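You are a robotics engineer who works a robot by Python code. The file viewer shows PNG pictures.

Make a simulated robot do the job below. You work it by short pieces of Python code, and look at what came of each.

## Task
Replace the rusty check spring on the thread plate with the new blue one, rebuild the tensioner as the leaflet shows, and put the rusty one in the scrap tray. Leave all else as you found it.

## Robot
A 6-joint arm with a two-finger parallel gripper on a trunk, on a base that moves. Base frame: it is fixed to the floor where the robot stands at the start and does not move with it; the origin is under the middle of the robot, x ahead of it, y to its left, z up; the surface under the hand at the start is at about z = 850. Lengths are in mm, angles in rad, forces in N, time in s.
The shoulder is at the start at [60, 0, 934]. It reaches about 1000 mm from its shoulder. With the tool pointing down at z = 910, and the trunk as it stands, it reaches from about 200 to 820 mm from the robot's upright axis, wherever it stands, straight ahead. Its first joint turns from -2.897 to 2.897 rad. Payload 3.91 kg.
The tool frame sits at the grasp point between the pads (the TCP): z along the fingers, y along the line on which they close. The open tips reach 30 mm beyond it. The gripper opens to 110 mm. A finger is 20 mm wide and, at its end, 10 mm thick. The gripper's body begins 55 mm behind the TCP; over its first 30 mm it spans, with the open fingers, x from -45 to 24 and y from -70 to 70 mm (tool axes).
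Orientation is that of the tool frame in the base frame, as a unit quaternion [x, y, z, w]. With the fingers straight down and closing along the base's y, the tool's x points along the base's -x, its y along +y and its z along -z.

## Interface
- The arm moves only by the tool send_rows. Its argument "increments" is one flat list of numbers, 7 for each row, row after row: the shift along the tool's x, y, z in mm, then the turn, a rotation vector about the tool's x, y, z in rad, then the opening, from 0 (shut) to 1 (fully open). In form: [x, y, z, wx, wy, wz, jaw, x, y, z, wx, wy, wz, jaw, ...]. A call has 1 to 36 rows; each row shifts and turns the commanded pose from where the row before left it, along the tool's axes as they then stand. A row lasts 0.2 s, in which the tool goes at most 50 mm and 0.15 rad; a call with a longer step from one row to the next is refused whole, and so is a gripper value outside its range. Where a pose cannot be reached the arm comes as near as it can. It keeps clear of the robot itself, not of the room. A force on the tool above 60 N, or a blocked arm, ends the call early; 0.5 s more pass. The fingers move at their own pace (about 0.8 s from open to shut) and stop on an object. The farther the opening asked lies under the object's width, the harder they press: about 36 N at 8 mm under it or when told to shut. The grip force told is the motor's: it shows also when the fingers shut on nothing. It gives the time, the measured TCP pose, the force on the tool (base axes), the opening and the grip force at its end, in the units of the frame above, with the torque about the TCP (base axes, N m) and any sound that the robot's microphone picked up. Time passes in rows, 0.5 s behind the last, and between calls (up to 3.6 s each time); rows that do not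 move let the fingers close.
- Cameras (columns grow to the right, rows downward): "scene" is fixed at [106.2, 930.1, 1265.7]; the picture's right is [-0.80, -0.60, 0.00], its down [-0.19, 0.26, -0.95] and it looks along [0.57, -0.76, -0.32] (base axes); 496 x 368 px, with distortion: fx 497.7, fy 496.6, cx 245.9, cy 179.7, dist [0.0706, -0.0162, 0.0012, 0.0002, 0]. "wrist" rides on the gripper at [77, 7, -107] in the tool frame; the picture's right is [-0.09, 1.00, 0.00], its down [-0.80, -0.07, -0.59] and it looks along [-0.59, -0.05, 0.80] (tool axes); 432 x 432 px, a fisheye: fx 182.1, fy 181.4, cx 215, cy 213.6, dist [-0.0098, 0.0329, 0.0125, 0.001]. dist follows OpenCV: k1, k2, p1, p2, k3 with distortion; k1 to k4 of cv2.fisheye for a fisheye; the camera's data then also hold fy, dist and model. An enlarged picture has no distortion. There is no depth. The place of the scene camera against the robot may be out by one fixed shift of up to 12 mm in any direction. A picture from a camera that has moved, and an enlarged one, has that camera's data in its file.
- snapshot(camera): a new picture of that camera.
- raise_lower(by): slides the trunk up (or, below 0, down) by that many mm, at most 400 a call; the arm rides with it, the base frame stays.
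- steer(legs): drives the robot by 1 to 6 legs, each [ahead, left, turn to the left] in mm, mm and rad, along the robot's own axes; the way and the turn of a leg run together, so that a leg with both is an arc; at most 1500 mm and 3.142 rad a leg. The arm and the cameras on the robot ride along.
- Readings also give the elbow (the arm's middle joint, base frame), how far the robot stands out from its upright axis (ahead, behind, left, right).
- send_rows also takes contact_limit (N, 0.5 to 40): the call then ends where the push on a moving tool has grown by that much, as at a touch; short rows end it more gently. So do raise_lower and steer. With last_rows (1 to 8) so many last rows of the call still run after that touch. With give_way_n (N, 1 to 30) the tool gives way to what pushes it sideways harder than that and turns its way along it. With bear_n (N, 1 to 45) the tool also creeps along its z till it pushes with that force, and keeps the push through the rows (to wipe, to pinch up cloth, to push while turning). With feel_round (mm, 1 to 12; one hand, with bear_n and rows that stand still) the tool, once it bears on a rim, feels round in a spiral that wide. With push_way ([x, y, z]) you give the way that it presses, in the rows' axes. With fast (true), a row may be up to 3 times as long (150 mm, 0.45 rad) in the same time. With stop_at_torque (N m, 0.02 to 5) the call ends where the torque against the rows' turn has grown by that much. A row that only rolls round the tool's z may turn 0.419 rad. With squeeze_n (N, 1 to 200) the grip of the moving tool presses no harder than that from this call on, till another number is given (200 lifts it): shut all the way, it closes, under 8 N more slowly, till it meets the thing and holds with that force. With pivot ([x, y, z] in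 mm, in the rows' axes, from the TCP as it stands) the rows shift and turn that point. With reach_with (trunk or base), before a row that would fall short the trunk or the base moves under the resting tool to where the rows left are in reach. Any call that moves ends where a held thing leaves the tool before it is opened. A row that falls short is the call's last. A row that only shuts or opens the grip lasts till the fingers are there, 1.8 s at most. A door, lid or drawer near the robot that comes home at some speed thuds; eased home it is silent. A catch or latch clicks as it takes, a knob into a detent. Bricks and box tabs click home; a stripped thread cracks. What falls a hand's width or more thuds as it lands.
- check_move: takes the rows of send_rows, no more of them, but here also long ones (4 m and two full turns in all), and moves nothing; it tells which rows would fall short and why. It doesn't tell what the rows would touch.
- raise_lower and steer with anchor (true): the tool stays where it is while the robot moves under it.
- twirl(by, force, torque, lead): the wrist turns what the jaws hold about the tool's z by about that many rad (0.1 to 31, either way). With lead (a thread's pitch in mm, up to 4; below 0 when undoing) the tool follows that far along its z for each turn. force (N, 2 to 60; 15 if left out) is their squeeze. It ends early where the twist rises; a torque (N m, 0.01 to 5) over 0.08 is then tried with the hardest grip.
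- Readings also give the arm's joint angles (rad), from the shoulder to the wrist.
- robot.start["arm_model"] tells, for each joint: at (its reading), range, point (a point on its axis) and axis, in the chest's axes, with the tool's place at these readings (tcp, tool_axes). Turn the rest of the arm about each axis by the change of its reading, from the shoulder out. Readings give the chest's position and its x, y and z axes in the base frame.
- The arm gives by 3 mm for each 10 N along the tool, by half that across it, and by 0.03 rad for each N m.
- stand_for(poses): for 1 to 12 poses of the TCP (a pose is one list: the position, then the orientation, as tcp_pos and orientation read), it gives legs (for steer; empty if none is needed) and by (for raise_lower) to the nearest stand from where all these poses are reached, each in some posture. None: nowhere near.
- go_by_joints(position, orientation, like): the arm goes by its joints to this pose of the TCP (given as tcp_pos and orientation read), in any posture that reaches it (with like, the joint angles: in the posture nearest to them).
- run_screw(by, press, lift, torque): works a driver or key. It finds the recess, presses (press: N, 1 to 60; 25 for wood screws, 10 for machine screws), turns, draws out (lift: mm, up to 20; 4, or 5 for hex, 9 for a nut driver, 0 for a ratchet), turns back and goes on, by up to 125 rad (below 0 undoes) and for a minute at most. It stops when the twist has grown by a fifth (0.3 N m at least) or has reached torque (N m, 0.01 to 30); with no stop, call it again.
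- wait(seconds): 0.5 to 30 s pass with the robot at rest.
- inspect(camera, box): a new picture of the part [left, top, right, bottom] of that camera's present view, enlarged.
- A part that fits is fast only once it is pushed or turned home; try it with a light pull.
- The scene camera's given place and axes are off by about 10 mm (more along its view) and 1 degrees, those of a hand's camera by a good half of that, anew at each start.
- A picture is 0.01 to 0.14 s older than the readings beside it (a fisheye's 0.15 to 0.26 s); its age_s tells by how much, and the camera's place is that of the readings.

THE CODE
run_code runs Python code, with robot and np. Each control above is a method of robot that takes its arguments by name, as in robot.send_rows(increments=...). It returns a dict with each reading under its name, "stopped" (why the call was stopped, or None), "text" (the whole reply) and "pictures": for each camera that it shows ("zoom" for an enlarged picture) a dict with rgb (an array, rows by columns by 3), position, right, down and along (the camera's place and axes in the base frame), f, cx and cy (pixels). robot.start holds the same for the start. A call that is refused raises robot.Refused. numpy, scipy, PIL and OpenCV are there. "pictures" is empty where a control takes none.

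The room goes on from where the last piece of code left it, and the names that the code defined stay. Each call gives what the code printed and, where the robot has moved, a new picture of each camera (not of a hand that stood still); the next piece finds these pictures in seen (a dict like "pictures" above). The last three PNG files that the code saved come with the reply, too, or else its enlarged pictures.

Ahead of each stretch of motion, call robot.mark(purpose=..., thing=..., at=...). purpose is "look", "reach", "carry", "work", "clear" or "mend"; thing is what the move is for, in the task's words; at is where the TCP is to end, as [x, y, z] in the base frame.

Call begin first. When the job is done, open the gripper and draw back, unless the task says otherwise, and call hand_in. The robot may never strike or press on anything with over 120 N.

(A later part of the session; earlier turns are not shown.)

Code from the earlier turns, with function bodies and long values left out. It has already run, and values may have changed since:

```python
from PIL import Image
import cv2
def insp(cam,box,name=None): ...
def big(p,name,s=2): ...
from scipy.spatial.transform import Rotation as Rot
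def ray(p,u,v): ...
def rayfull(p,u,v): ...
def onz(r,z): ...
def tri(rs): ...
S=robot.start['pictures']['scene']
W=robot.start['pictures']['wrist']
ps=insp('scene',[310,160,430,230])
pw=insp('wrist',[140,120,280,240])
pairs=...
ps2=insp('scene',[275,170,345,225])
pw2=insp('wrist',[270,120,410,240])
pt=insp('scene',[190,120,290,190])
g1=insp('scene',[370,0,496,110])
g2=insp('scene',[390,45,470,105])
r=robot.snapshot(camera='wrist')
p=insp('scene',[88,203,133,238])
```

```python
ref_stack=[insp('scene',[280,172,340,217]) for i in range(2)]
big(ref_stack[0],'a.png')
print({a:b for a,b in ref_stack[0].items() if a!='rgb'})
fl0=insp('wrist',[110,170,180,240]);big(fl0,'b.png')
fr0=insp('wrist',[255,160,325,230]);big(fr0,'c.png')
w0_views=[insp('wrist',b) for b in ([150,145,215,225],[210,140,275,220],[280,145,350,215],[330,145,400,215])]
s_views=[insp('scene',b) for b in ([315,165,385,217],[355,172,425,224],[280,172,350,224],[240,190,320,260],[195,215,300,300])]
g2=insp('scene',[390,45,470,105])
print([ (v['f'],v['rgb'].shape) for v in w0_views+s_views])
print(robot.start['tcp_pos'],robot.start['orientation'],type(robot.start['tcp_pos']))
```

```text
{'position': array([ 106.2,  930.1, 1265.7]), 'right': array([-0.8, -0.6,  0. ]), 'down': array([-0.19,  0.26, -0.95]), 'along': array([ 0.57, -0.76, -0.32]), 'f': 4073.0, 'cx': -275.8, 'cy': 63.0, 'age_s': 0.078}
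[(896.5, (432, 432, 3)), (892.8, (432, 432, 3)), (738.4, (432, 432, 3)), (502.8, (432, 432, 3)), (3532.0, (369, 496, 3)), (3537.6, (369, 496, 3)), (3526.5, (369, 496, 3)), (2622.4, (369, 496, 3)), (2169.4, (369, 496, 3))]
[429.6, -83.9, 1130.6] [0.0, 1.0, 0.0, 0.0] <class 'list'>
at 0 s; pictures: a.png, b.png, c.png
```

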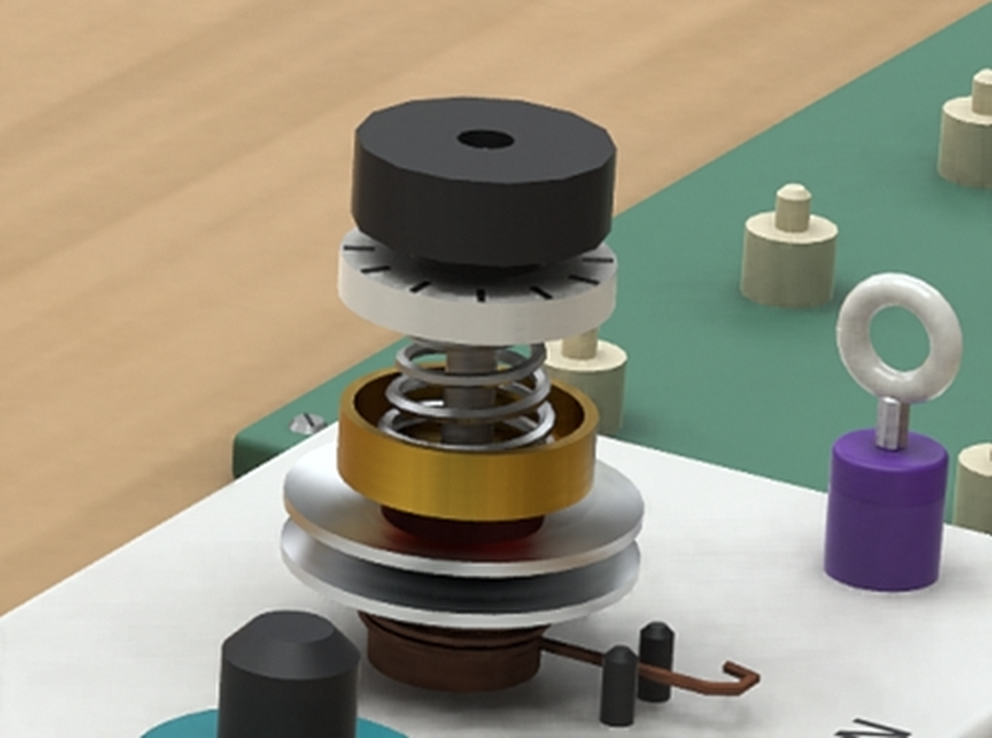

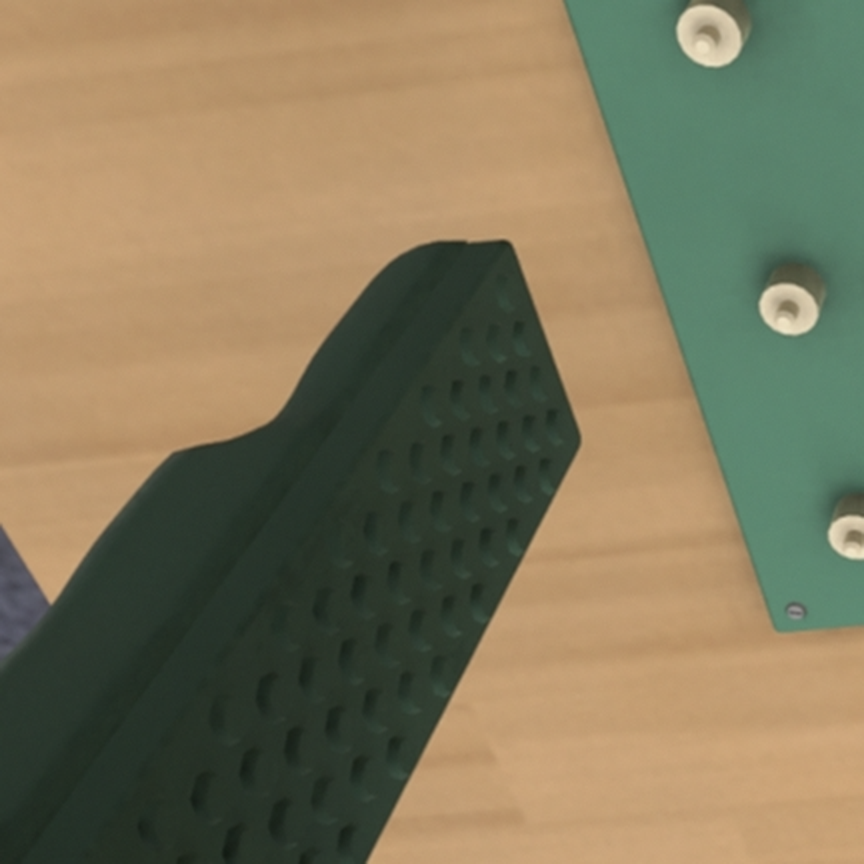

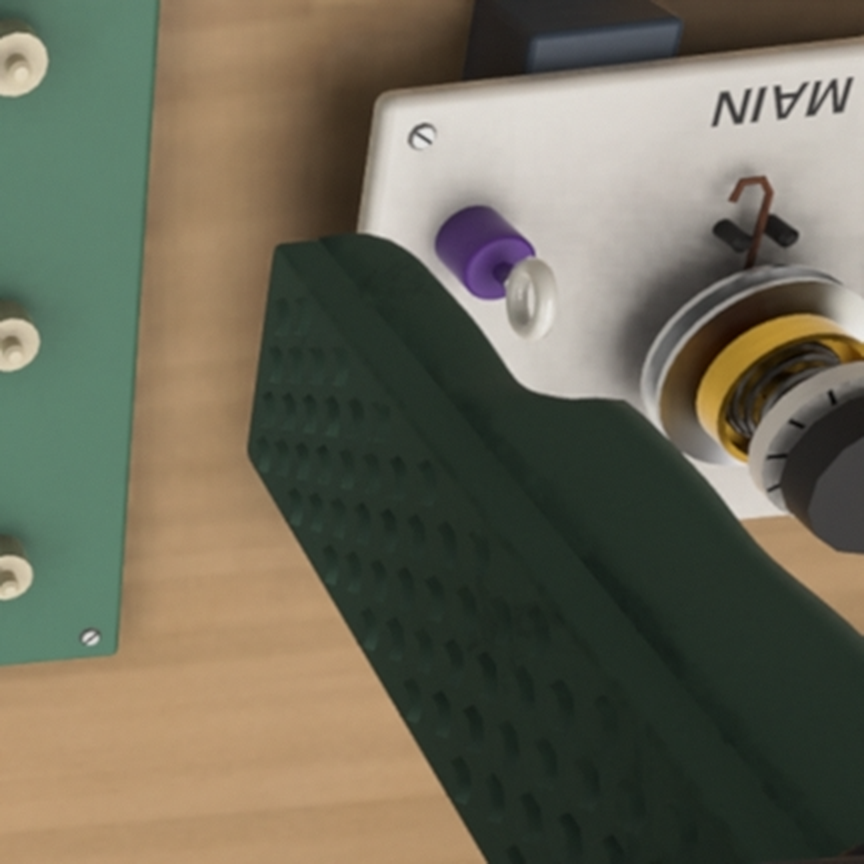

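```python
R0=np.diag([-1.,1,-1])
def Ry(yaw): return Rot.from_euler('z',yaw).as_matrix()@R0
class St: pass
st=St(); st.p=np.array(robot.start['tcp_pos'],float); st.R=R0.copy(); st.jaw=1.0; st.last=robot.start; LOG=[]
def mpose(r=None):
    r=r or st.last
    return np.array(r['tcp_pos'],float),Rot.from_quat(r['orientation']).as_matrix()
def show(r,tag=''):
    p,R=mpose(r); rv=Rot.from_matrix(R@R0.T).as_rotvec()
    print(tag,'t',r['time_s'],'pos',p,'rv',np.round(rv,4).tolist(),'F',r['contact_force'],'T',r['torque'],'w',r['grip_width'],'gf',r['grasp_force'],'stop',r['stopped'], 'SOUND' if 'sound' in r['text'] else '')
    if 'sound' in r['text']: print([l for l in r['text'].splitlines() if 'sound' in l])
def rows_for(poses):
    p,R=st.p.copy(),st.R.copy(); out=[]
    for (q,Q,j) in poses:
        out+=list(R.T@(np.array(q)-p))+list(Rot.from_matrix(R.T@Q).as_rotvec())+[float(np.clip(j,0,1))]
        p,R=np.array(q,float),Q
    return [float(x) for x in out]
def send(poses,tag='',**kw):
    r=robot.send_rows(increments=rows_for(poses),**kw)
    st.last=r; st.jaw=poses[-1][2]
    if r['stopped']: st.p,st.R=mpose(r)
    else: st.p,st.R=np.array(poses[-1][0],float),poses[-1][1]
    LOG.append((tag,st.p.copy(),{k:v for k,v in r.items() if k!='pictures'}))
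    show(r,tag); return r
def line(p0,R0_,j0,p1,R1,j1,step=30,rstep=0.12,n=None,smooth=True):
    p0=np.array(p0,float);p1=np.array(p1,float)
    rv=Rot.from_matrix(R0_.T@R1).as_rotvec()
    if n is None: n=max(1,int(np.ceil(max(np.linalg.norm(p1-p0)/step,np.linalg.norm(rv)/rstep*(1.3 if smooth else 1)))))
    out=[]
    for i in range(1,n+1):
        s=i/n
        if smooth: s=s*s*(3-2*s)
        out.append((p0+(p1-p0)*s,R0_@Rot.from_rotvec(rv*s).as_matrix(),j1))
    return out
def go(p,R=None,w=None,step=30,n=None,tag='',smooth=True,**kw):
    R=st.R if R is None else R; j=st.jaw if w is None else w/110
    return send(line(st.p,st.R,st.jaw,p,R,j,step=step,n=n,smooth=smooth),tag,**kw)
robot.mark(purpose='reach',thing='tensioner nut',at=[542,142,982])
r=go([542,142,1050],w=55,tag='over nut')
print(r['text']); print(r['pictures'].keys())
print({a:(np.round(b,4).tolist() if a not in('model',) else b) for a,b in r['pictures']['wrist'].items() if a!='rgb'} if r['pictures'] else None)
```

```text
over nut t 2.8 pos [ 542.2  143.5 1051.7] rv [-0.002, 0.002, 0.0] F [0.5, -0.2, 0.7] T [0.01, -0.01, 0.01] w 55.0 gf 0.0 stop None 
time_s: 2.8
tcp_pos: [542.2, 143.5, 1051.7]
orientation: [0.0, 1.0, -0.001, -0.001]
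contact_force: [0.5, -0.2, 0.7]
torque: [0.01, -0.01, 0.01]
grip_width: 55.0
grasp_force: 0.0
joint angles: [-0.419, 0.454, 0.0, 1.216, 0.0, 1.473, 0.419]
elbow: [188.7, 56.4, 1343.6]
joints allow a turn about the tool's z of: [2.443, -3.316]
trunk travel left (down, up): [-349.0, 191.0]
robot x, y, heading: [2.6, -2.1, 0.003]
stands out: [589.0, 280.0, 280.0, 280.0]
chest position: [0.4, 1.0, 933.8]
chest axes: [[1.0, 0.0, -0.0008], [0.0, 1.0, -0.0005], [0.0008, 0.0005, 1.0]]
dict_keys([])
None
at 3 s; pictures: scene, wrist
```

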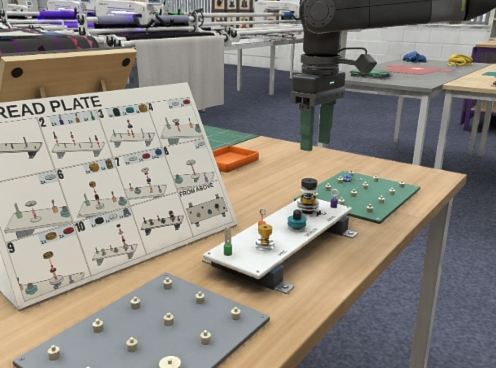

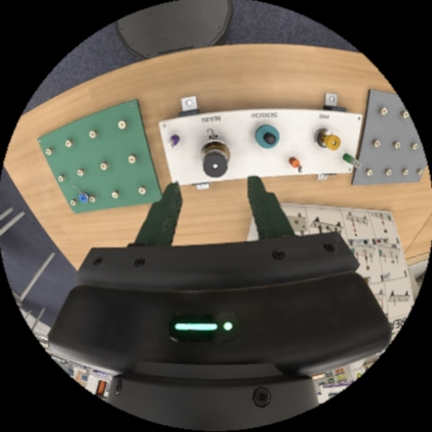

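```python
def meta(p): return {a:(np.round(b,4).tolist() if a not in('model',) else b) for a,b in p.items() if a!='rgb'}
w1_views=[insp('wrist',b) for b in ([175,118,255,198],[30,115,110,215],[85,100,165,210],[150,110,290,250],[240,105,360,195])]
print(meta(w1_views[0])); print(meta(seen['wrist']))
p,R=mpose(); print(R.T@(w1_views[0]['position']-p))
pose1=mpose(); pose0=mpose(robot.start)
g3=insp('scene',[278,95,358,155])
big(w1_views[0],'a.png');big(w1_views[3],'b.png');big(g3,'c.png')
```

```text
{'position': [465.2, 150.3, 1158.5], 'right': [0.0888, 0.9961, -0.0015], 'down': [0.8017, -0.0706, 0.5936], 'along': [0.5912, -0.054, -0.8048], 'f': 853.8, 'cx': 215.8, 'cy': 505.7, 'age_s': 0.248}
{'position': [465.2, 150.3, 1158.5], 'right': [0.0888, 0.9961, -0.0015], 'down': [0.8017, -0.0706, 0.5936], 'along': [0.5912, -0.054, -0.8048], 'f': 182.1, 'cx': 215.0, 'cy': 213.6, 'fy': 181.4, 'dist': [-0.0098, 0.0329, 0.0125, 0.001], 'model': 'fisheye', 'age_s': 0.248}
[  77.21    6.59 -106.66]
at 3 s; pictures: a.png, b.png, c.png
```

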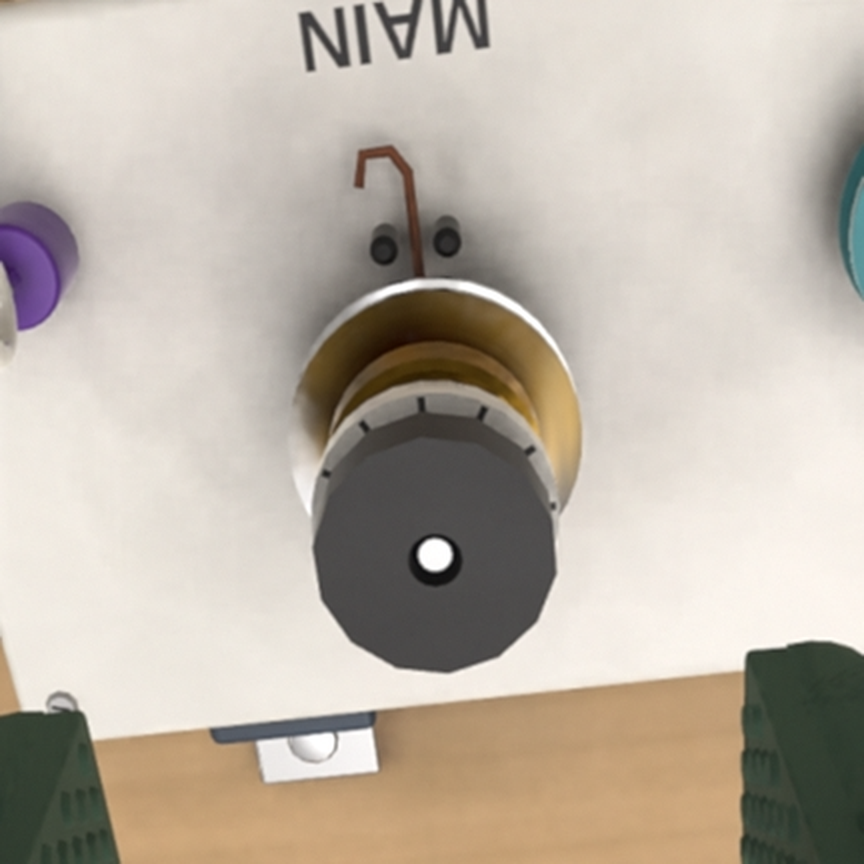

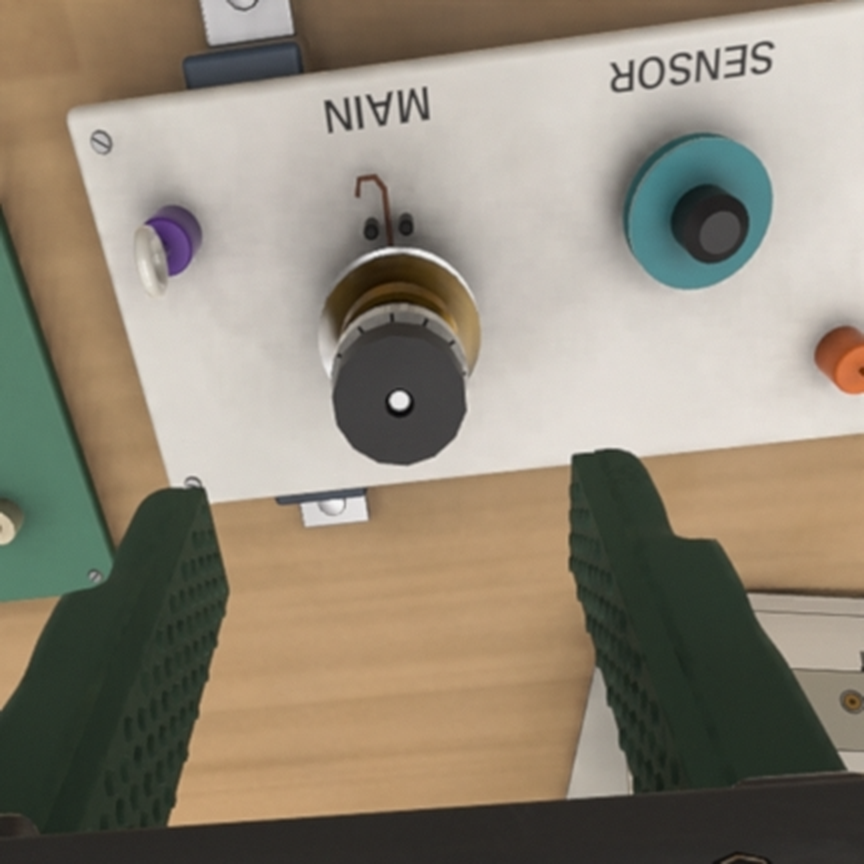

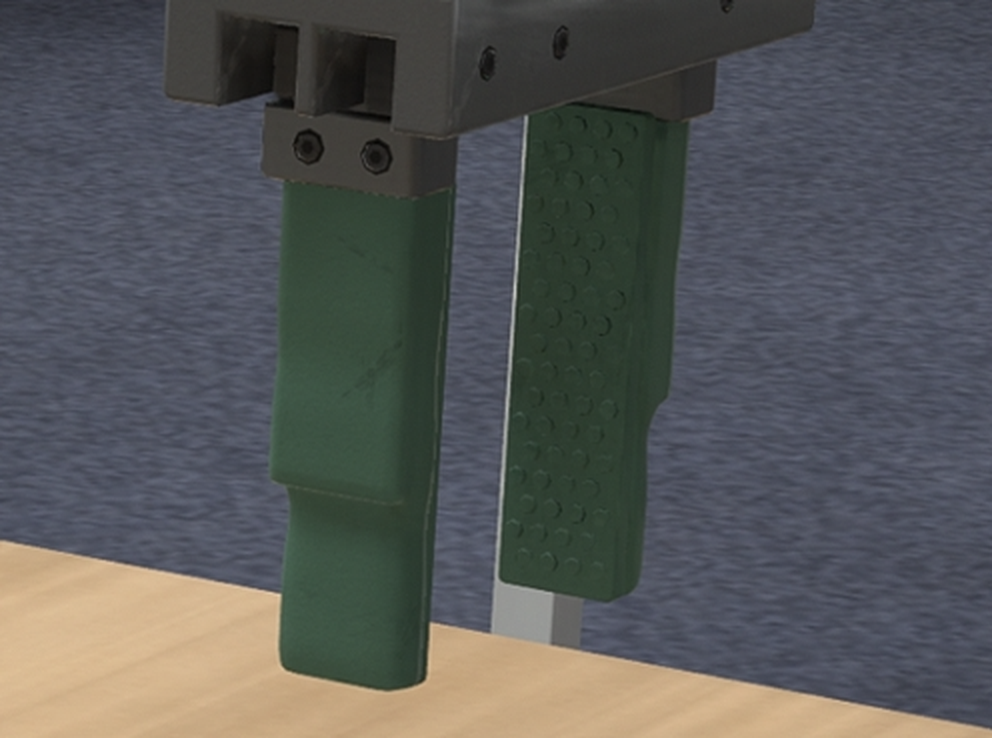

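```python
from scipy.ndimage import map_coordinates, gaussian_filter
from scipy.optimize import least_squares
def nomcam(v):
    R=np.array([v['right'],v['down'],v['along']],float).T
    U,_,Vt=np.linalg.svd(R); return np.array(v['position'],float),U@Vt
def proj(v,cam,X):
    x=(np.atleast_2d(X)-cam[0])@cam[1]
    return np.c_[v['cx']+v['f']*x[:,0]/x[:,2],v['cy']+v['f']*x[:,1]/x[:,2]]
def cray(v,cam,u,w):
    d=cam[1]@np.array([(u-v['cx'])/v['f'],(w-v['cy'])/v['f'],1]); return cam[0],d/np.linalg.norm(d)
def circ(C,r,a): return np.array(C)+np.c_[r*np.cos(a),r*np.sin(a),0*a]
def mcircle(v,cam,C,r,pol=1,search=(5,2.5),guess=None,ang=None,fitscale=True,chan=None):
    a=np.linspace(0,2*np.pi,72,endpoint=False) if ang is None else np.radians(ang)
    P=proj(v,cam,circ(C,r,a)); c0=proj(v,cam,C)[0]
    T=proj(v,cam,circ(C,r,a+1e-3))-P; T/=np.linalg.norm(T,axis=1)[:,None]
    N=np.c_[T[:,1],-T[:,0]]; N*=np.sign(np.sum(N*(P-c0),1))[:,None]
    D=P-c0; c=c0.copy() if guess is None else np.array(guess,float); s=1.
    im=gaussian_filter(v['rgb'].astype(float),(0.6,0.6,0)); g=im.mean(2) if chan is None else im@np.array(chan,float)
    for S_ in search:
        t=np.arange(-S_,S_+.01,0.1); Q=(c+s*D)[:,None,:]+t[None,:,None]*N[:,None,:]
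        if pol==0:
            gr=np.sqrt(sum(np.gradient(map_coordinates(im[...,k],[Q[...,1],Q[...,0]],order=3,mode='nearest'),axis=1)**2 for k in range(3)))
        else: gr=-pol*np.gradient(map_coordinates(g,[Q[...,1],Q[...,0]],order=3,mode='nearest'),axis=1)
        k=gr.argmax(1); m=gr.max(1); E=Q[np.arange(len(a)),k]
        ok=(k>0)&(k<len(t)-1)&(m>0.25*np.median(m))&(E[:,0]>1)&(E[:,1]>1)&(E[:,0]<g.shape[1]-2)&(E[:,1]<g.shape[0]-2)
        if ok.sum()<8: return None
        f=lambda x:np.sum((E-(x[:2]+(x[2] if fitscale else 1)*D))*N,1)[ok]
        x=least_squares(f,[*c,s],loss='soft_l1',f_scale=0.5).x
        x=least_squares(f,x,loss='cauchy',f_scale=0.3).x; c=x[:2]; s=x[2] if fitscale else 1
    res=f(x)
    return dict(c=c,s=s,q=np.sum(np.abs(res)<0.6)/len(a),P=c+s*D,E=E[ok],n=np.array([(c[0]-v['cx'])/v['f'],(c[1]-v['cy'])/v['f']]))
def draw(v,pts,name=None,s=2,col=(255,0,0)):
    im=cv2.resize(v['rgb'],None,fx=s,fy=s,interpolation=cv2.INTER_CUBIC)
    for P in pts:
        for u,w in np.atleast_2d(P): cv2.circle(im,(int(round(((u+.5)*s-.5)*8)),int(round(((w+.5)*s-.5)*8))),6,col,-1,cv2.LINE_AA,3)
    if name: Image.fromarray(im).save(name)
    return im
def mosaic(ims,name,cols=2):
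    h=max(i.shape[0] for i in ims);w=max(i.shape[1] for i in ims);rows=-(-len(ims)//cols)
    M=np.zeros((rows*h,cols*w,3),np.uint8)
    for k,i in enumerate(ims): M[k//cols*h:k//cols*h+i.shape[0],k%cols*w:k%cols*w+i.shape[1]]=i
    Image.fromarray(M).save(name)
mosaic([v['rgb'] for v in w0_views],'a.png');mosaic([w1_views[i]['rgb'] for i in (1,2,3,4)],'b.png');mosaic([v['rgb'] for v in s_views],'c.png')
```

```text
at 3 s; pictures: a.png, b.png, c.png
```

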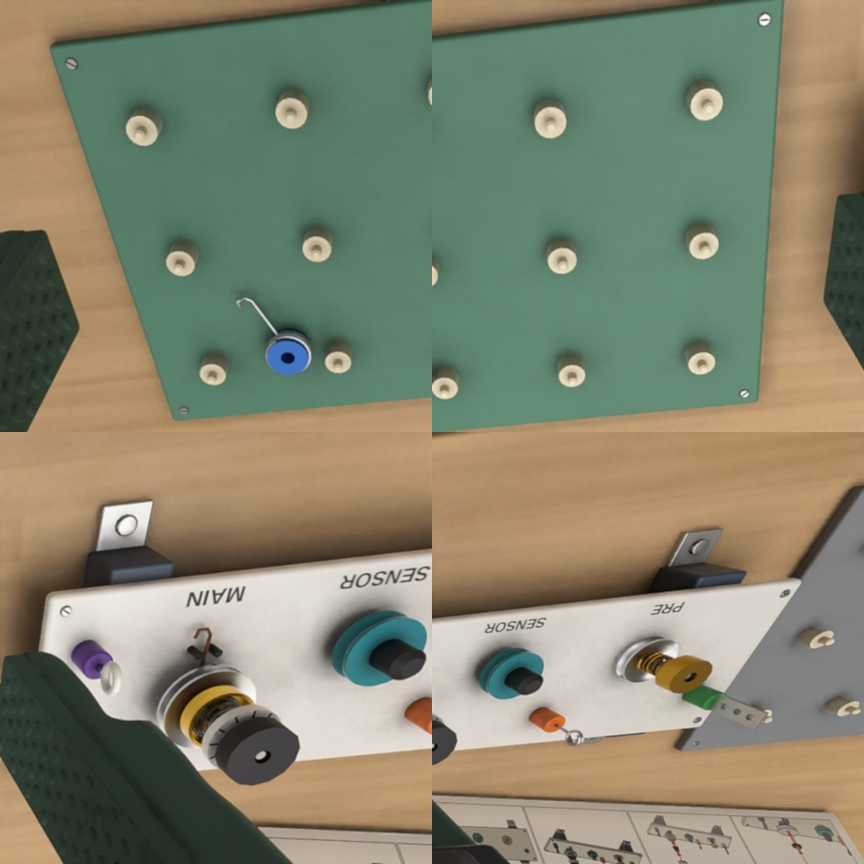

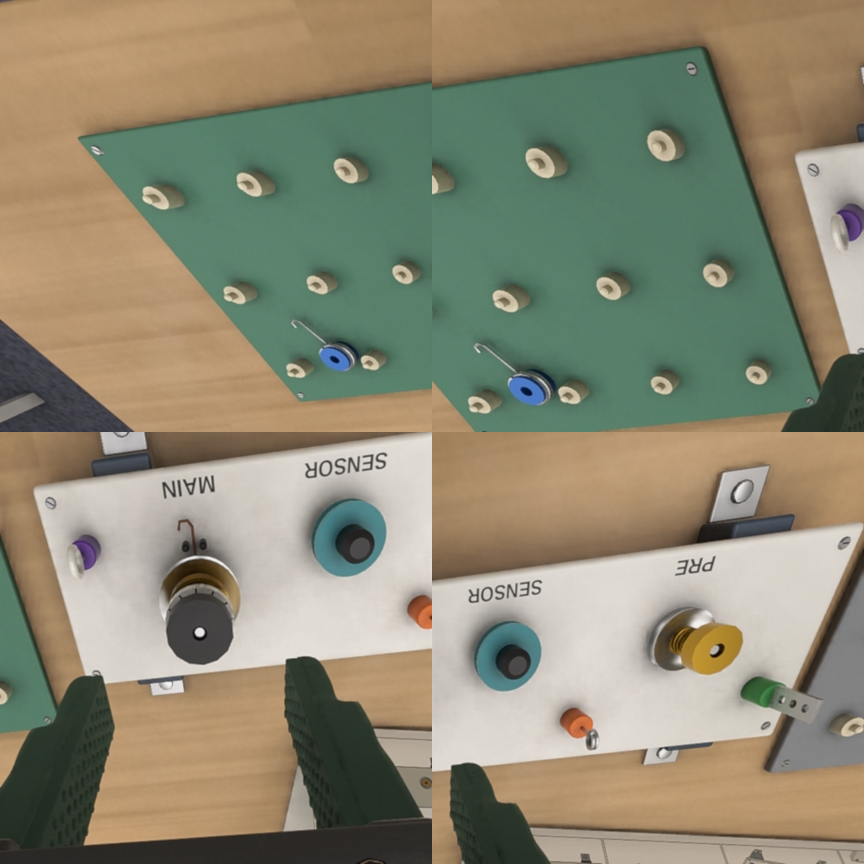

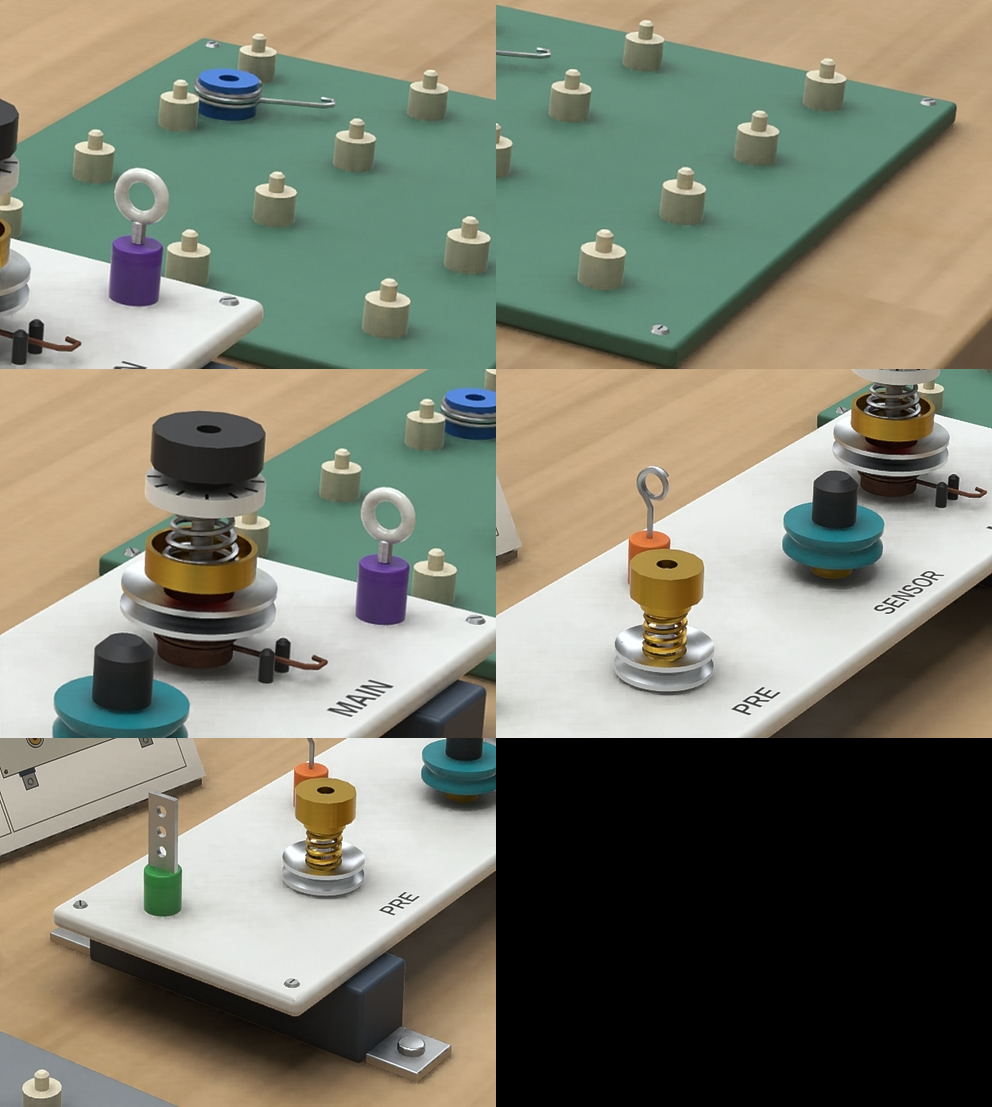

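```python
G={('w0',0):dict(p03=(143,130),p02=(291,112),p13=(181,261),p12=(316,247),p23=(213,372),p22=(338,360),blue=(288,358),gs03=(71,63),gs23=(183,410)),
('w0',1):dict(p01=(118,122),p00=(274,103),p11=(130,259),p10=(271,244),p21=(139,373),p20=(269,361),gs00=(332,19),gs20=(312,394)),
('w0',2):dict(nut=(262,324),psA=(66,179),cap=(407,231)),
('w0',3):dict(pre=(258,244),psB=(353,161),psC=(265,288)),
('w1',1):dict(p03=(157,196),p02=(251,184),p13=(236,294),gs03=(96,150),gs23=(300,396)),
('w1',2):dict(p01=(110,162),p00=(230,145),p12=(75,299),p11=(178,287),p10=(283,274),p23=(49,404),p22=(138,393),p21=(231,383),p20=(325,373),blue=(95,391),gs00=(259,69),gs20=(377,401),psA=(381,170)),
('w1',4):dict(cap=(85,234),pre=(285,217),psB=(412,111),psC=(333,293)),
('w1',0):dict(nut=(217.5,280)),
('s',0):dict(p23=(258,50),p22=(179,97),p21=(94,147),p13=(428,86),p12=(355,136),p11=(275,190),p10=(188,249),blue=(229,78),gs23=(212,44),psA=(229,300)),
('s',1):dict(p03=(329,76),p02=(261,129),p01=(187,187),p00=(106,250),gs03=(432,101),gs00=(164,329)),
('s',2):dict(nut=(209,60),gs20=(131,183)),('s',3):dict(cap=(340,108),pre=(171,195)),('s',4):dict(psC=(80,166),psB=(292,245))}
VV={'w0':w0_views,'w1':w1_views,'s':s_views}
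LM={}
for k in set(x for g in G.values() for x in g):
    LM[k]=tri([ray(VV[a][i],*g[k]) for (a,i),g in G.items() if k in g])[0]
def spec(k):
    if k[0]=='p' and k[1].isdigit(): return 7,1
    return {'blue':(3.3,-1),'nut':(3.2,-1),'pre':(3.2,-1),'cap':(4.5,1)}.get(k)
OBS=[];ims=[]
def nrm(v,u,w): return np.array([(u-v['cx'])/v['f'],(w-v['cy'])/v['f']])
for (a,i),g in G.items():
    v=VV[a][i];pts=[]
    for k,uv in g.items():
        sp=spec(k)
        if sp:
            m=mcircle(v,nomcam(v),LM[k],sp[0],sp[1],guess=uv,search=(3,2))
            print(a,i,k,m['c']-uv,round(m['s']*sp[0],2),round(m['q'],2)); pts.append(m['P'][::3])
            OBS.append((a,k,m['n'],(0.3 if m['q']>0.6 else 0.8)/v['f']))
        else: OBS.append((a,k,nrm(v,*uv),0.9/v['f']));pts.append(uv)
    ims.append(draw(v,pts,s=1))
mosaic(ims,'a.png',4)
```

```text
w0 0 p03 [-1.75  0.5 ] 6.48 1.0
w0 0 p02 [-0.15  1.03] 6.49 1.0
w0 0 p13 [-1.05  2.28] 6.47 1.0
w0 0 p12 [0.37 1.86] 6.48 1.0
w0 0 p23 [-0.7   2.19] 6.47 1.0
w0 0 p22 [-0.35  2.05] 6.48 1.0
w0 0 blue [-0.65 -0.36] 3.27 1.0
w0 1 p01 [0.09 0.3 ] 6.49 1.0
w0 1 p00 [0.15 1.11] 6.49 1.0
w0 1 p11 [-0.22  1.54] 6.49 1.0
w0 1 p10 [0.47 1.56] 6.48 1.0
w0 1 p21 [0.51 2.6 ] 6.49 1.0
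w0 1 p20 [0.28 1.97] 6.53 1.0
w0 2 nut [0.48 0.77] 3.17 0.69
w0 2 cap [-1.62  0.42] 4.07 0.36
w0 3 pre [0.32 0.99] 3.08 0.76
w1 1 p03 [-1.47  1.75] 6.42 0.89
w1 1 p02 [-2.13  0.43] 6.47 0.92
w1 1 p13 [-1.84  0.84] 6.42 0.89
w1 2 p01 [-2.18  0.92] 6.48 1.0
w1 2 p00 [-0.94  0.64] 6.47 1.0
w1 2 p12 [-1.94  1.89] 6.45 0.9
w1 2 p11 [-1.67  1.27] 6.47 1.0
w1 2 p10 [-0.25  1.18] 6.47 1.0
w1 2 p23 [-2.    0.58] 6.41 0.88
w1 2 p22 [-1.22  1.93] 6.47 0.89
w1 2 p21 [-1.85  2.04] 6.46 0.96
w1 2 p20 [-0.93  1.8 ] 6.57 1.0
w1 2 blue [-1.04  0.  ] 3.18 1.0
w1 4 cap [ 0.21 -0.58] 4.51 1.0
w1 4 pre [-0.33  1.24] 3.17 0.75
w1 0 nut [-0.34 -0.24] 3.23 1.0
s 0 p23 [-0.28  0.56] 6.49 0.85
s 0 p22 [0.57 0.07] 6.57 0.85
s 0 p21 [0.35 0.67] 6.51 0.89
s 0 p13 [0.91 0.99] 6.51 0.88
s 0 p12 [0.48 0.43] 6.52 0.89
s 0 p11 [0.58 0.32] 6.52 0.88
s 0 p10 [0.36 0.07] 6.53 0.88
s 0 blue [-0.45 -0.28] 3.42 1.0
s 1 p03 [0.71 0.22] 6.5 0.88
s 1 p02 [0.91 0.06] 6.51 0.86
s 1 p01 [ 0.95 -0.31] 6.52 0.85
s 1 p00 [ 0.96 -0.32] 6.52 0.89
s 2 nut [-0.57 -0.27] 3.24 1.0
s 3 cap [-0.37 -0.67] 4.05 0.74
s 3 pre [-0.37 -0.24] 3.26 0.97
at 3 s; pictures: a.png
```

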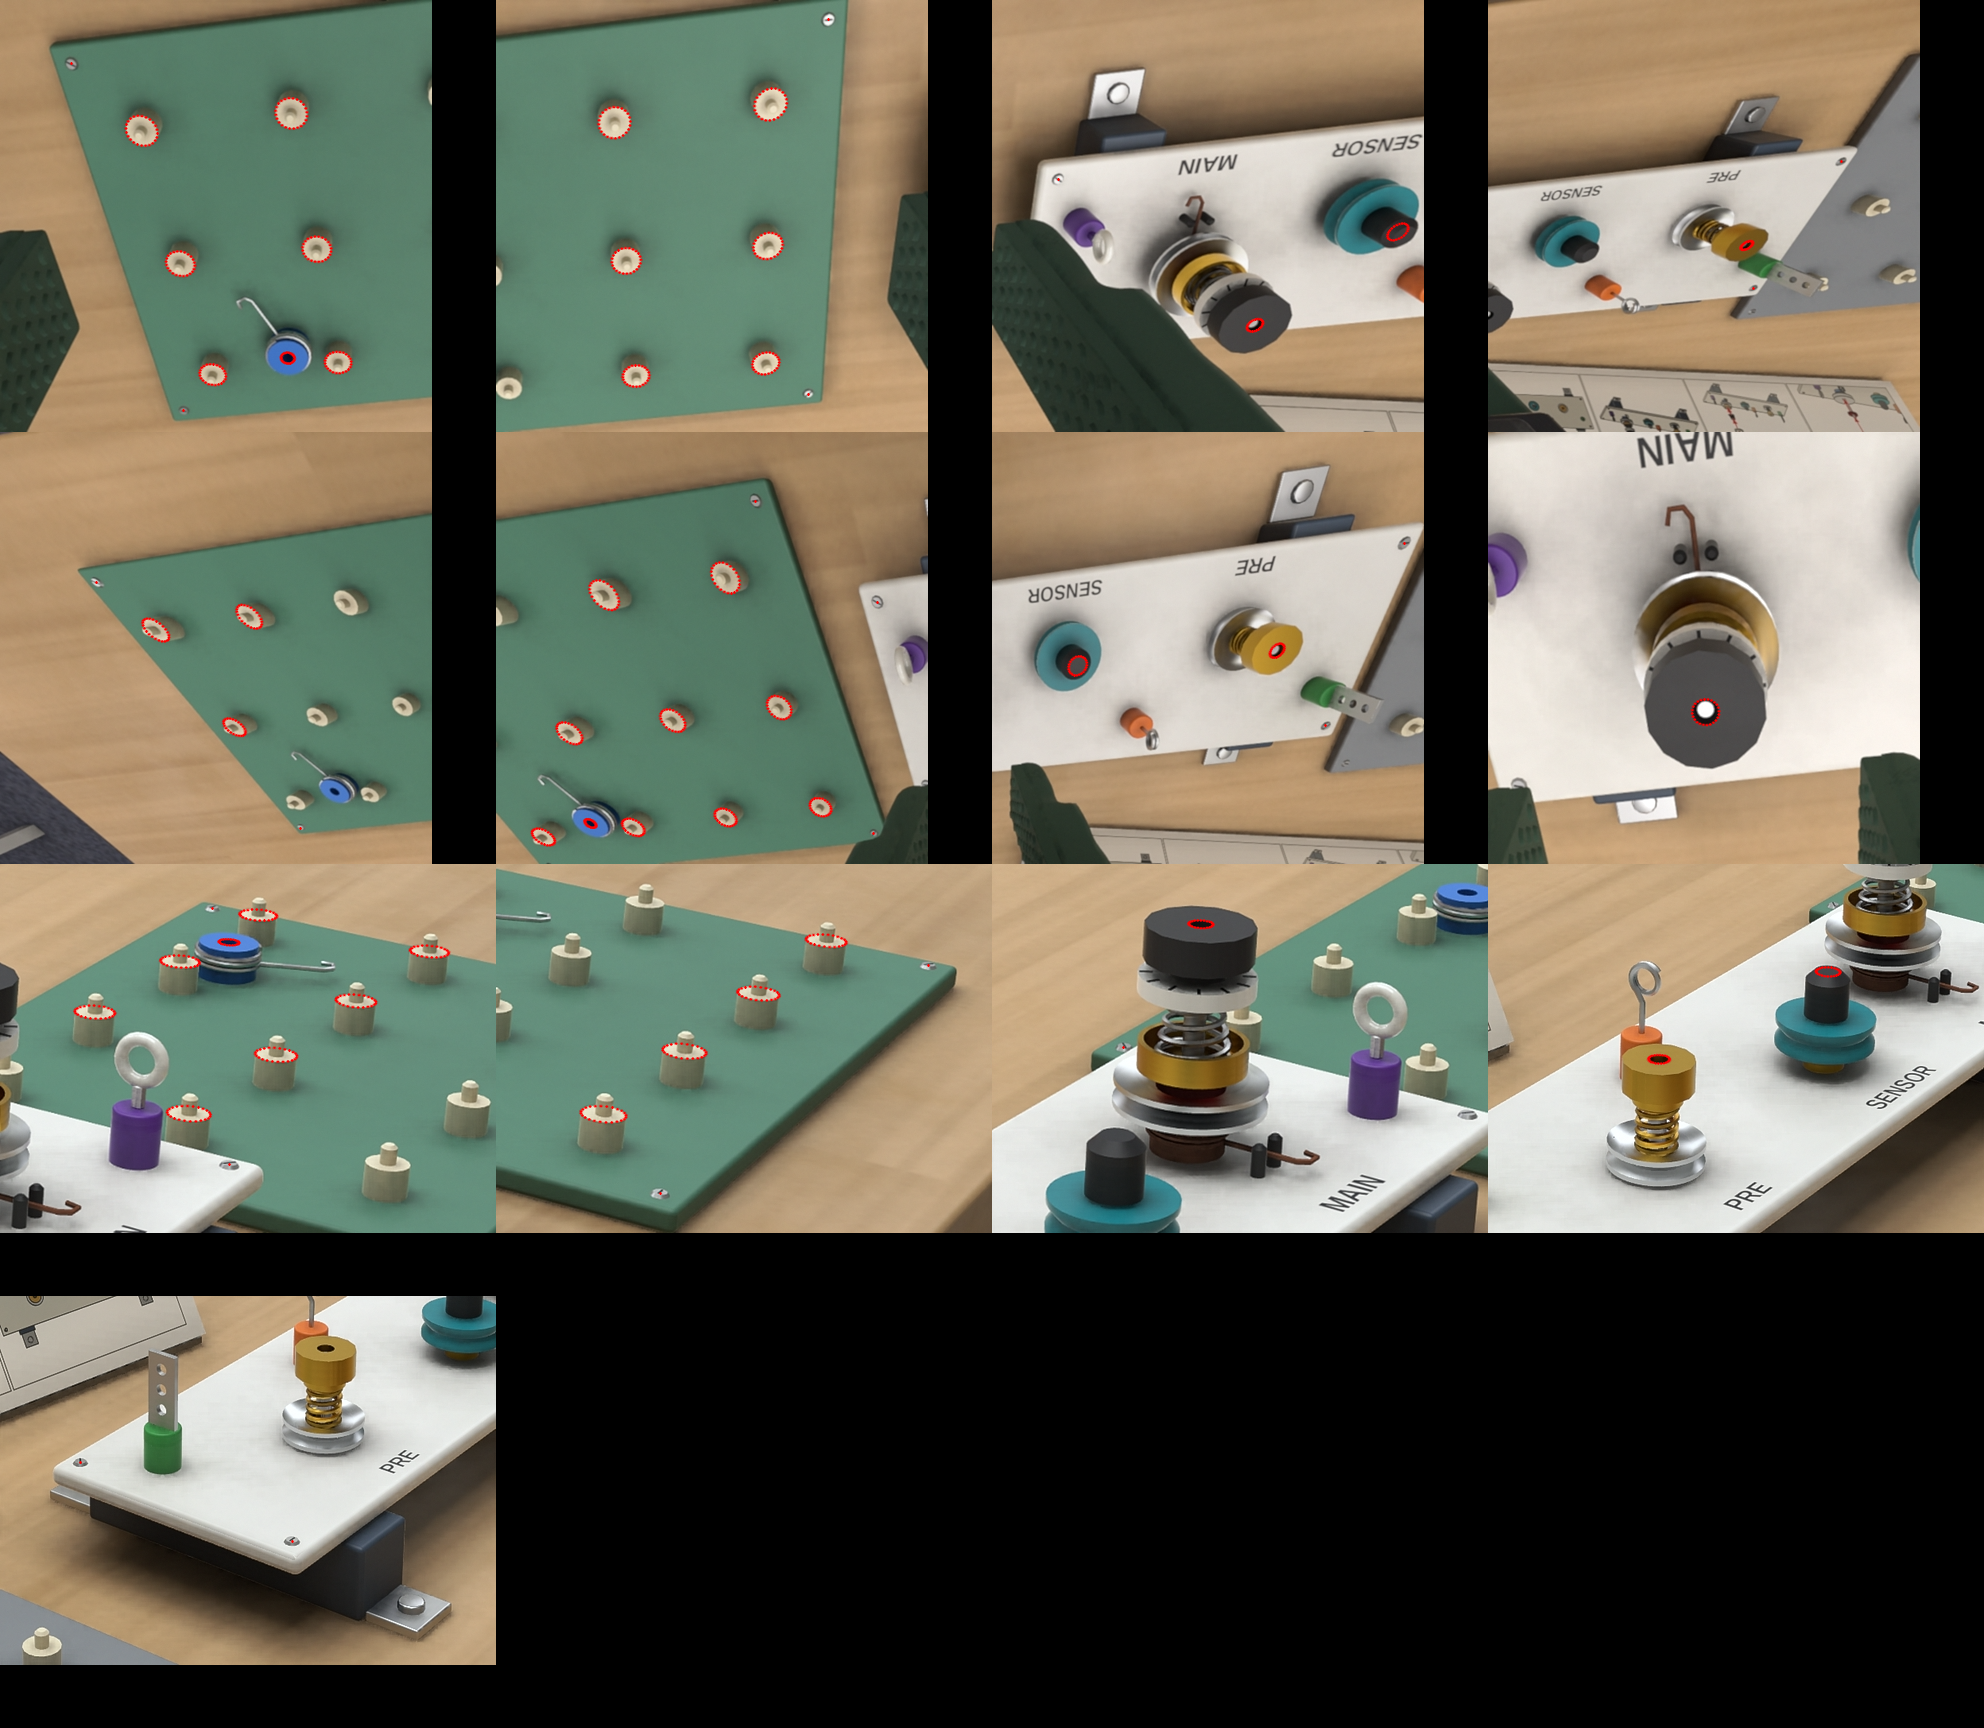

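```python
tm0=np.array([76.8,6.6,-106.6]); Rm0=Rot.from_matrix([pose0[1].T@nomcam(w0_views[0])[1],pose1[1].T@nomcam(w1_views[0])[1]]).mean().as_matrix()
SC0=nomcam(S)
HP={'w0':pose0,'w1':pose1}
def h2(u,w): return (u+.5)/2-.5,(w+.5)/2-.5
# finger corner observations: (camera, handpose key, sx, sy, width, normalized, sigma)
FO=[]
for v,key,wd,L in [(fl0,'w0',110,[(1,-1,511,239),(-1,-1,582,439)]),(fr0,'w0',110,[(1,1,274,244),(-1,1,247,454)]),(w1_views[3],'w1',55,[(1,-1,206,487),(-1,-1,230,590),(1,1,571,454),(-1,1,569,565)])]:
    for sx,sy,u,w in L: FO.append(('w',key,sx,sy,wd,nrm(v,*h2(u,w)),1.0/v['f']))
for v,key,wd,L in [(g2,'w0',110,[(-1,-1,480,549),(1,-1,598,561)]),(g3,'w1',55,[(-1,-1,498,583),(1,-1,611,602)])]:
    for sx,sy,u,w in L: FO.append(('s',key,sx,sy,wd,nrm(v,*h2(u,w)),1.2/v['f']))
def rv(x): return Rot.from_rotvec(x).as_matrix()
class Cal: pass
cal=Cal()
def BA(verbose=True):
    names=sorted(LM); hk=sorted(HP)
    def unpack(x):
        sc=(SC0[0]+x[0:3],SC0[1]@rv(x[3:6])); tm=tm0+x[6:9]; Rm=Rm0@rv(x[9:12]); fg=x[12:15]; fs=x[15:17]
        o=17; hp={k:(HP[k][0]+x[o+6*i:o+6*i+3],rv(x[o+6*i+3:o+6*i+6])@HP[k][1]) for i,k in enumerate(hk)}; o+=6*len(hk)
        lm={k:x[o+3*i:o+3*i+3] for i,k in enumerate(names)}
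        return sc,tm,Rm,fg,fs,hp,lm
    def res(x,parts=False):
        sc,tm,Rm,fg,fs,hp,lm=unpack(x)
        cams={k:(p+R@tm,R@Rm) for k,(p,R) in hp.items()}; cams['s']=sc
        r1=[];r2=[]
        for a,k,n,sg in OBS:
            c=(lm[k]-cams[a][0])@cams[a][1]; r1.append((c[:2]/c[2]*(1+fs[int(a!='s')])-n)/sg)
        for cm,key,sx,sy,wd,n,sg in FO:
            X=hp[key][0]+hp[key][1]@np.array([sx*(10+fg[0]),sy*(wd/2+fg[1]),30+fg[2]]); cc=cams['s' if cm=='s' else key]
            c=(X-cc[0])@cc[1]; r2.append((c[:2]/c[2]*(1+fs[int(cm!='s')])-n)/sg)
        pr=[x[0:3]/10,x[3:6]/0.017,x[6:9]/5,x[9:12]/0.01,x[12:15]/[0.5,0.5,0.3],x[15:17]/0.003,(x[17:17+6*len(hk)].reshape(-1,6)/[.6,.6,.6,.0015,.0015,.0015]).ravel()]
        for grp,sg in (([k for k in names if k[0]=='p' and k[1].isdigit()],0.03),([k for k in names if k[:2]=='gs'],0.1),([k for k in names if k[:2]=='ps'],0.1)):
            z=np.array([lm[k][2] for k in grp]); pr.append((z-z.mean())/sg)
        if parts: return np.array(r1),np.array(r2)
        return np.concatenate([np.ravel(r1),np.ravel(r2)]+pr)
    x0=np.r_[np.zeros(17+6*len(hk)),np.ravel([LM[k] for k in names])]
    s=least_squares(res,x0,x_scale='jac',loss='soft_l1',f_scale=1.5)
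    cal.sc,cal.tm,cal.Rm,cal.fg,cal.fs,cal.hp,lm=unpack(s.x); LM.update(lm)
    if verbose:
        sd=np.sqrt(np.diag(np.linalg.inv(s.jac.T@s.jac)))
        print('scene',s.x[:3],np.degrees(s.x[3:6]),'wrist',s.x[6:9],np.degrees(s.x[9:12]),'sd',sd[6:9],np.degrees(sd[9:12]),'fg',cal.fg,'fs',cal.fs*100)
        for i,k in enumerate(hk): print(k,s.x[17+6*i:20+6*i],s.x[20+6*i:23+6*i]*1000)
        r1,r2=res(s.x,True); print('rms',np.sqrt((r1**2).mean()),np.sqrt((r2**2).mean()),[(o[0],o[1],r.round(1).tolist()) for o,r in zip(OBS,r1) if np.abs(r).max()>2])
        return r2
r2=BA();print(r2)
for k in sorted(LM): print(k,LM[k])
```

```text
scene [10.63 -2.82  0.43] [-0.73  0.14 -0.97] wrist [-5.17  0.64  3.15] [ 0.46 -0.11  0.4 ] sd [0.44 0.28 0.65] [0.09 0.09 0.07] fg [-0.38  0.52 -0.01] fs [0.12 0.17]
w0 [ 0.47 -0.3   0.17] [ 0.68  0.58 -0.01]
w1 [-0.52  0.31 -0.17] [ 0.07 -0.3  -0.7 ]
rms 0.8236912070858808 0.8147401321867375 [('w0', 'cap', [7.4, 4.7])]
[[-0.45 -0.25]
 [-0.03  0.29]
 [ 0.09 -0.07]
 [-0.53 -0.33]
 [ 0.01 -0.4 ]
 [ 0.37  0.66]
 [ 0.03 -0.19]
 [ 0.31 -0.93]
 [ 1.06 -0.43]
 [-0.33 -0.13]
 [-2.05 -0.64]
 [-2.69  0.36]]
blue [ 606.98 -151.16  870.98]
cap [526.23 220.01 923.19]
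gs00 [454.66  20.75 859.42]
gs03 [ 459.86 -218.1   859.43]
gs20 [638.57  24.82 859.42]
gs23 [ 643.34 -214.27  859.41]
nut [547.83 144.4  953.78]
p00 [483.13  -2.51 868.94]
p01 [484.53 -66.27 868.94]
p02 [ 485.92 -129.93  868.94]
p03 [ 487.33 -193.61  868.94]
p10 [546.95  -1.13 868.95]
p11 [548.3  -64.89 868.94]
p12 [ 549.64 -128.56  868.95]
p13 [ 550.99 -192.22  868.95]
p20 [610.79   0.28 868.95]
p21 [612.15 -63.45 868.94]
p22 [ 613.42 -127.13  868.95]
p23 [ 614.77 -190.75  868.94]
pre [527.96 317.03 925.65]
psA [498.33  74.69 889.56]
psB [491.32 388.2  889.57]
psC [585.25 390.12 889.57]
at 3 s; pictures: none, as the robot has not moved
```

```python
OBS=[o for o in OBS if not(o[0]=='w0' and o[1]=='cap')]; BA(False)
def cv(v,cam):  # view with corrected focal length
    q=dict(v); q['f']=v['f']*(1+cal.fs[0 if cam=='s' else 1]); return q
def wcam(hp): return hp[0]+hp[1]@cal.tm,hp[1]@cal.Rm
v=cv(ref_stack[0],'s'); ST=LM['nut'][:2].copy(); print(LM['nut'])
dv=cal.sc[0][:2]-ST; dv/=np.linalg.norm(dv); rt=np.array([-dv[1],dv[0]])
def side(v,u,w,C=None):  # point on vertical plane through the axis, facing the camera
    C=ST if C is None else C
    dv=cal.sc[0][:2]-C; dv/=np.linalg.norm(dv); rt=np.array([-dv[1],dv[0]])
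    o,d=cray(v,cal.sc,*h2(u,w)); t=((C-o[:2])@dv)/(d[:2]@dv); X=o+t*d; return np.array([(X[:2]-C)@rt,X[2]])
def front(v,u,w,r,C=None):
    C=ST if C is None else C
    dv=cal.sc[0][:2]-C; dv/=np.linalg.norm(dv)
    return side(v,u,w,C+dv*r)[1]
for n,a,b in [('nut',(353,170),(614,180)),('dial',(338,270),(617,280)),('cup',(338,440),(597,450)),('disc up',(284,500),(644,512)),('disc lo',(281,545),(640,557)),('felt',(381,512),(544,520)),('hub',(368,650),(540,660)),('stud',(443,400),(495,400)),('coil',(378,428),(555,432)),('coil',(386,393),(551,395)),('coil',(396,360),(546,357))]:
    print(n,side(v,*a),side(v,*b))
for n,u,w,r in [('nut top',484,181,15),('nut bot',481,264,15),('dial top',478,303,16),('dial bot',476,344,16),('cup top',467,456,15),('cup bot',465,521,15),('felt bot',462,542,9.5),('disc rim top',462,565,21),('disc rim bot',462,577,21),('lo rim top',459,614,21),('lo rim bot',459,626,21),('hub bot',453,692,10)]:
    print(n,round(front(v,u,w,r),2))
vw=cv(w1_views[0],'w');cw=wcam(cal.hp['w1'])
m=mcircle(vw,cw,[*ST,952],2.1,1,guess=(217.5,277),search=(2,1.5)); print(m['s']*2.1,m['q'],tri([cray(vw,cw,*m['c']),(np.r_[ST,0],np.array([0,0,1.]))]))
print('pins',tri([cray(vw,cw,*h2(384,250)),cray(v,cal.sc,*h2(658,625))]),tri([cray(vw,cw,*h2(447,243)),cray(v,cal.sc,*h2(620,649))]))
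print('hook',tri([cray(vw,cw,*h2(390,151)),cray(v,cal.sc,*h2(738,689))]),tri([cray(vw,cw,*h2(363,154)),cray(v,cal.sc,*h2(753,677))]))
for uv in [(447,674),(498,657),(537,622),(556,572),(397,666),(351,640),(321,597),(313,546)]:
    X=onz(cray(vw,cw,*h2(*uv)),LM['nut'][2])[:2]-ST; print(np.linalg.norm(X),np.degrees(np.arctan2(X[1],X[0])))
```

```text
[547.86 144.39 953.76]
nut [-14.98 948.95] [ 14.9  949.72]
dial [-16.05 936.53] [ 16.02 937.5 ]
cup [-14.93 915.39] [ 15.06 916.29]
disc up [-20.83 907.39] [ 20.97 908.94]
disc lo [-20.89 901.68] [ 20.87 903.26]
felt [ -9.45 906.71] [  9.5  907.09]
hub [-10.02 889.1 ] [ 10.11 889.36]
stud [ -3.05 921.26] [  2.94 921.68]
coil [-10.38 917.22] [ 10.09 918.19]
coil [ -9.69 921.66] [  9.35 922.76]
coil [ -8.76 925.85] [  8.49 927.44]
nut top 953.93
nut bot 943.9
dial top 939.53
dial bot 934.53
cup top 920.37
cup bot 912.33
felt bot 907.47
disc rim top 909.3
disc rim bot 907.82
lo rim top 903.22
lo rim bot 901.73
hub bot 888.77
2.105763161199249 1.0 (array([547.86, 144.39, 951.92]), [np.float64(0.0002452855606732649), np.float64(0.00024528556062576536)])
pins (array([523.8 , 139.67, 897.93]), [np.float64(0.038600586341349004), np.float64(0.03860058634125539)]) (array([523.8 , 148.57, 897.85]), [np.float64(0.08465946366723442), np.float64(0.08465946366724474)])
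hook (array([511.98, 141.71, 893.78]), [np.float64(0.02634940279263871), np.float64(0.026349402792695327)]) (array([512.01, 137.98, 894.01]), [np.float64(0.022848603237862128), np.float64(0.022848603237708973)])
15.09099603109896 0.4907100994969047
15.004017998291863 26.756270133516118
15.06631025006453 52.42617878676892
14.935597023501753 78.71415780739285
14.706680698854678 -24.42740339315891
14.777758954599983 -50.80805802245177
14.829172446604538 -76.93971602465126
14.890094220247716 -102.38037878528128
at 3 s; pictures: none, as the robot has not moved
```

```python
# extra landmarks
def addlm(k,r,items,pol=0,chan=None):
    X=tri([cray(cv(v,a[0]),cal.sc if a=='s' else wcam(cal.hp[a]),*uv) for a,v,uv in items])[0]
    LM[k]=X
    for a,v,uv in items:
        m=mcircle(v,cal.sc if a=='s' else wcam(cal.hp[a]),X,r,pol,guess=uv,search=(3,2),chan=chan)
        print(k,a,m['c'],m['s']*r,m['q'])
        if m['q']>0.55: OBS.append((a,k,m['n'],0.35/v['f']))
addlm('teal',15,[('w1',w1_views[4],(77,226)),('s',s_views[3],(338,153)),('w0',w0_views[2],(386,220))])
addlm('orange',6.5,[('w1',w1_views[4],(148,295)),('s',s_views[3],(153,170)),('w0',w0_views[3],(121,291))])
BA(False);print(LM['teal'],LM['orange'])
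d=np.r_[ST,974.8]-cal.hp['w1'][0]
r=go(st.p+d,w=42,step=20,tag='round nut'); print(st.p)
a=insp('wrist',[170,150,260,240]);big(a,'a.png');print(meta(a))
b=insp('scene',[270,160,350,220]);big(b,'b.png')
```

```text
Traceback (most recent call last):
  File "code16", line 10, in <module>
    addlm('teal',15,[('w1',w1_views[4],(77,226)),('s',s_views[3],(338,153)),('w0',w0_views[2],(386,220))])
    ~~~~~^^^^^^^^^^^^^^^^^^^^^^^^^^^^^^^^^^^^^^^^^^^^^^^^^^^^^^^^^^^^^^^^^^^^^^^^^^^^^^^^^^^^^^^^^^^^^^^^^
  File "code16", line 8, in addlm
    print(k,a,m['c'],m['s']*r,m['q'])
              ~^^^^^
TypeError: 'NoneType' object is not subscriptable
at 3 s; pictures: none, as the robot has not moved
```

```python
addlm('teal',17,[('w1',w1_views[4],(77,226)),('s',s_views[3],(338,153)),('w0',w0_views[2],(386,220))])
addlm('orange',6.5,[('w1',w1_views[4],(148,295)),('s',s_views[3],(153,170)),('w0',w0_views[3],(121,291))])
BA(False);print(LM['teal'],LM['orange'],LM['nut'])
d=np.r_[ST,974.8]-cal.hp['w1'][0]
r=go(st.p+d,w=42,step=20,tag='round nut'); print(st.p)
a=insp('wrist',[170,150,260,240]);big(a,'a.png');print(meta(a))
b=insp('scene',[270,160,350,220]);big(b,'b.png')
```

```text
teal w1 [ 76.1 226. ] 17.240877551265942 0.8194444444444444
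teal s [337.36 151.81] 16.930360010435667 0.7777777777777778
teal w0 [385.1  220.69] 16.940725834565953 0.8055555555555556
orange w1 [148.86 294.95] 6.7152715031957095 0.7638888888888888
orange s [153.17 169.65] 6.808188463531588 0.7222222222222222
orange w0 [122.46 292.04] 6.745205261437217 0.8472222222222222
[526.18 219.84 906.92] [569.12 266.9  904.72] [547.87 144.38 953.77]
round nut t 4.0 pos [549.4 142.6 972.7] rv [0.0, 0.006, 0.0] F [-0.7, -0.3, -0.7] T [0.0, -0.07, 0.03] w 41.7 gf 0.1 stop None 
[548.14 142.57 973.25]
{'position': [472.7, 149.5, 1078.6], 'right': [0.0895, 0.996, -0.002], 'down': [0.8032, -0.071, 0.5914], 'along': [0.5888, -0.0546, -0.8064], 'f': 820.1, 'cx': 215.8, 'cy': 307.9, 'age_s': 0.252}
at 4 s; pictures: scene, wrist, a.png, b.png
```

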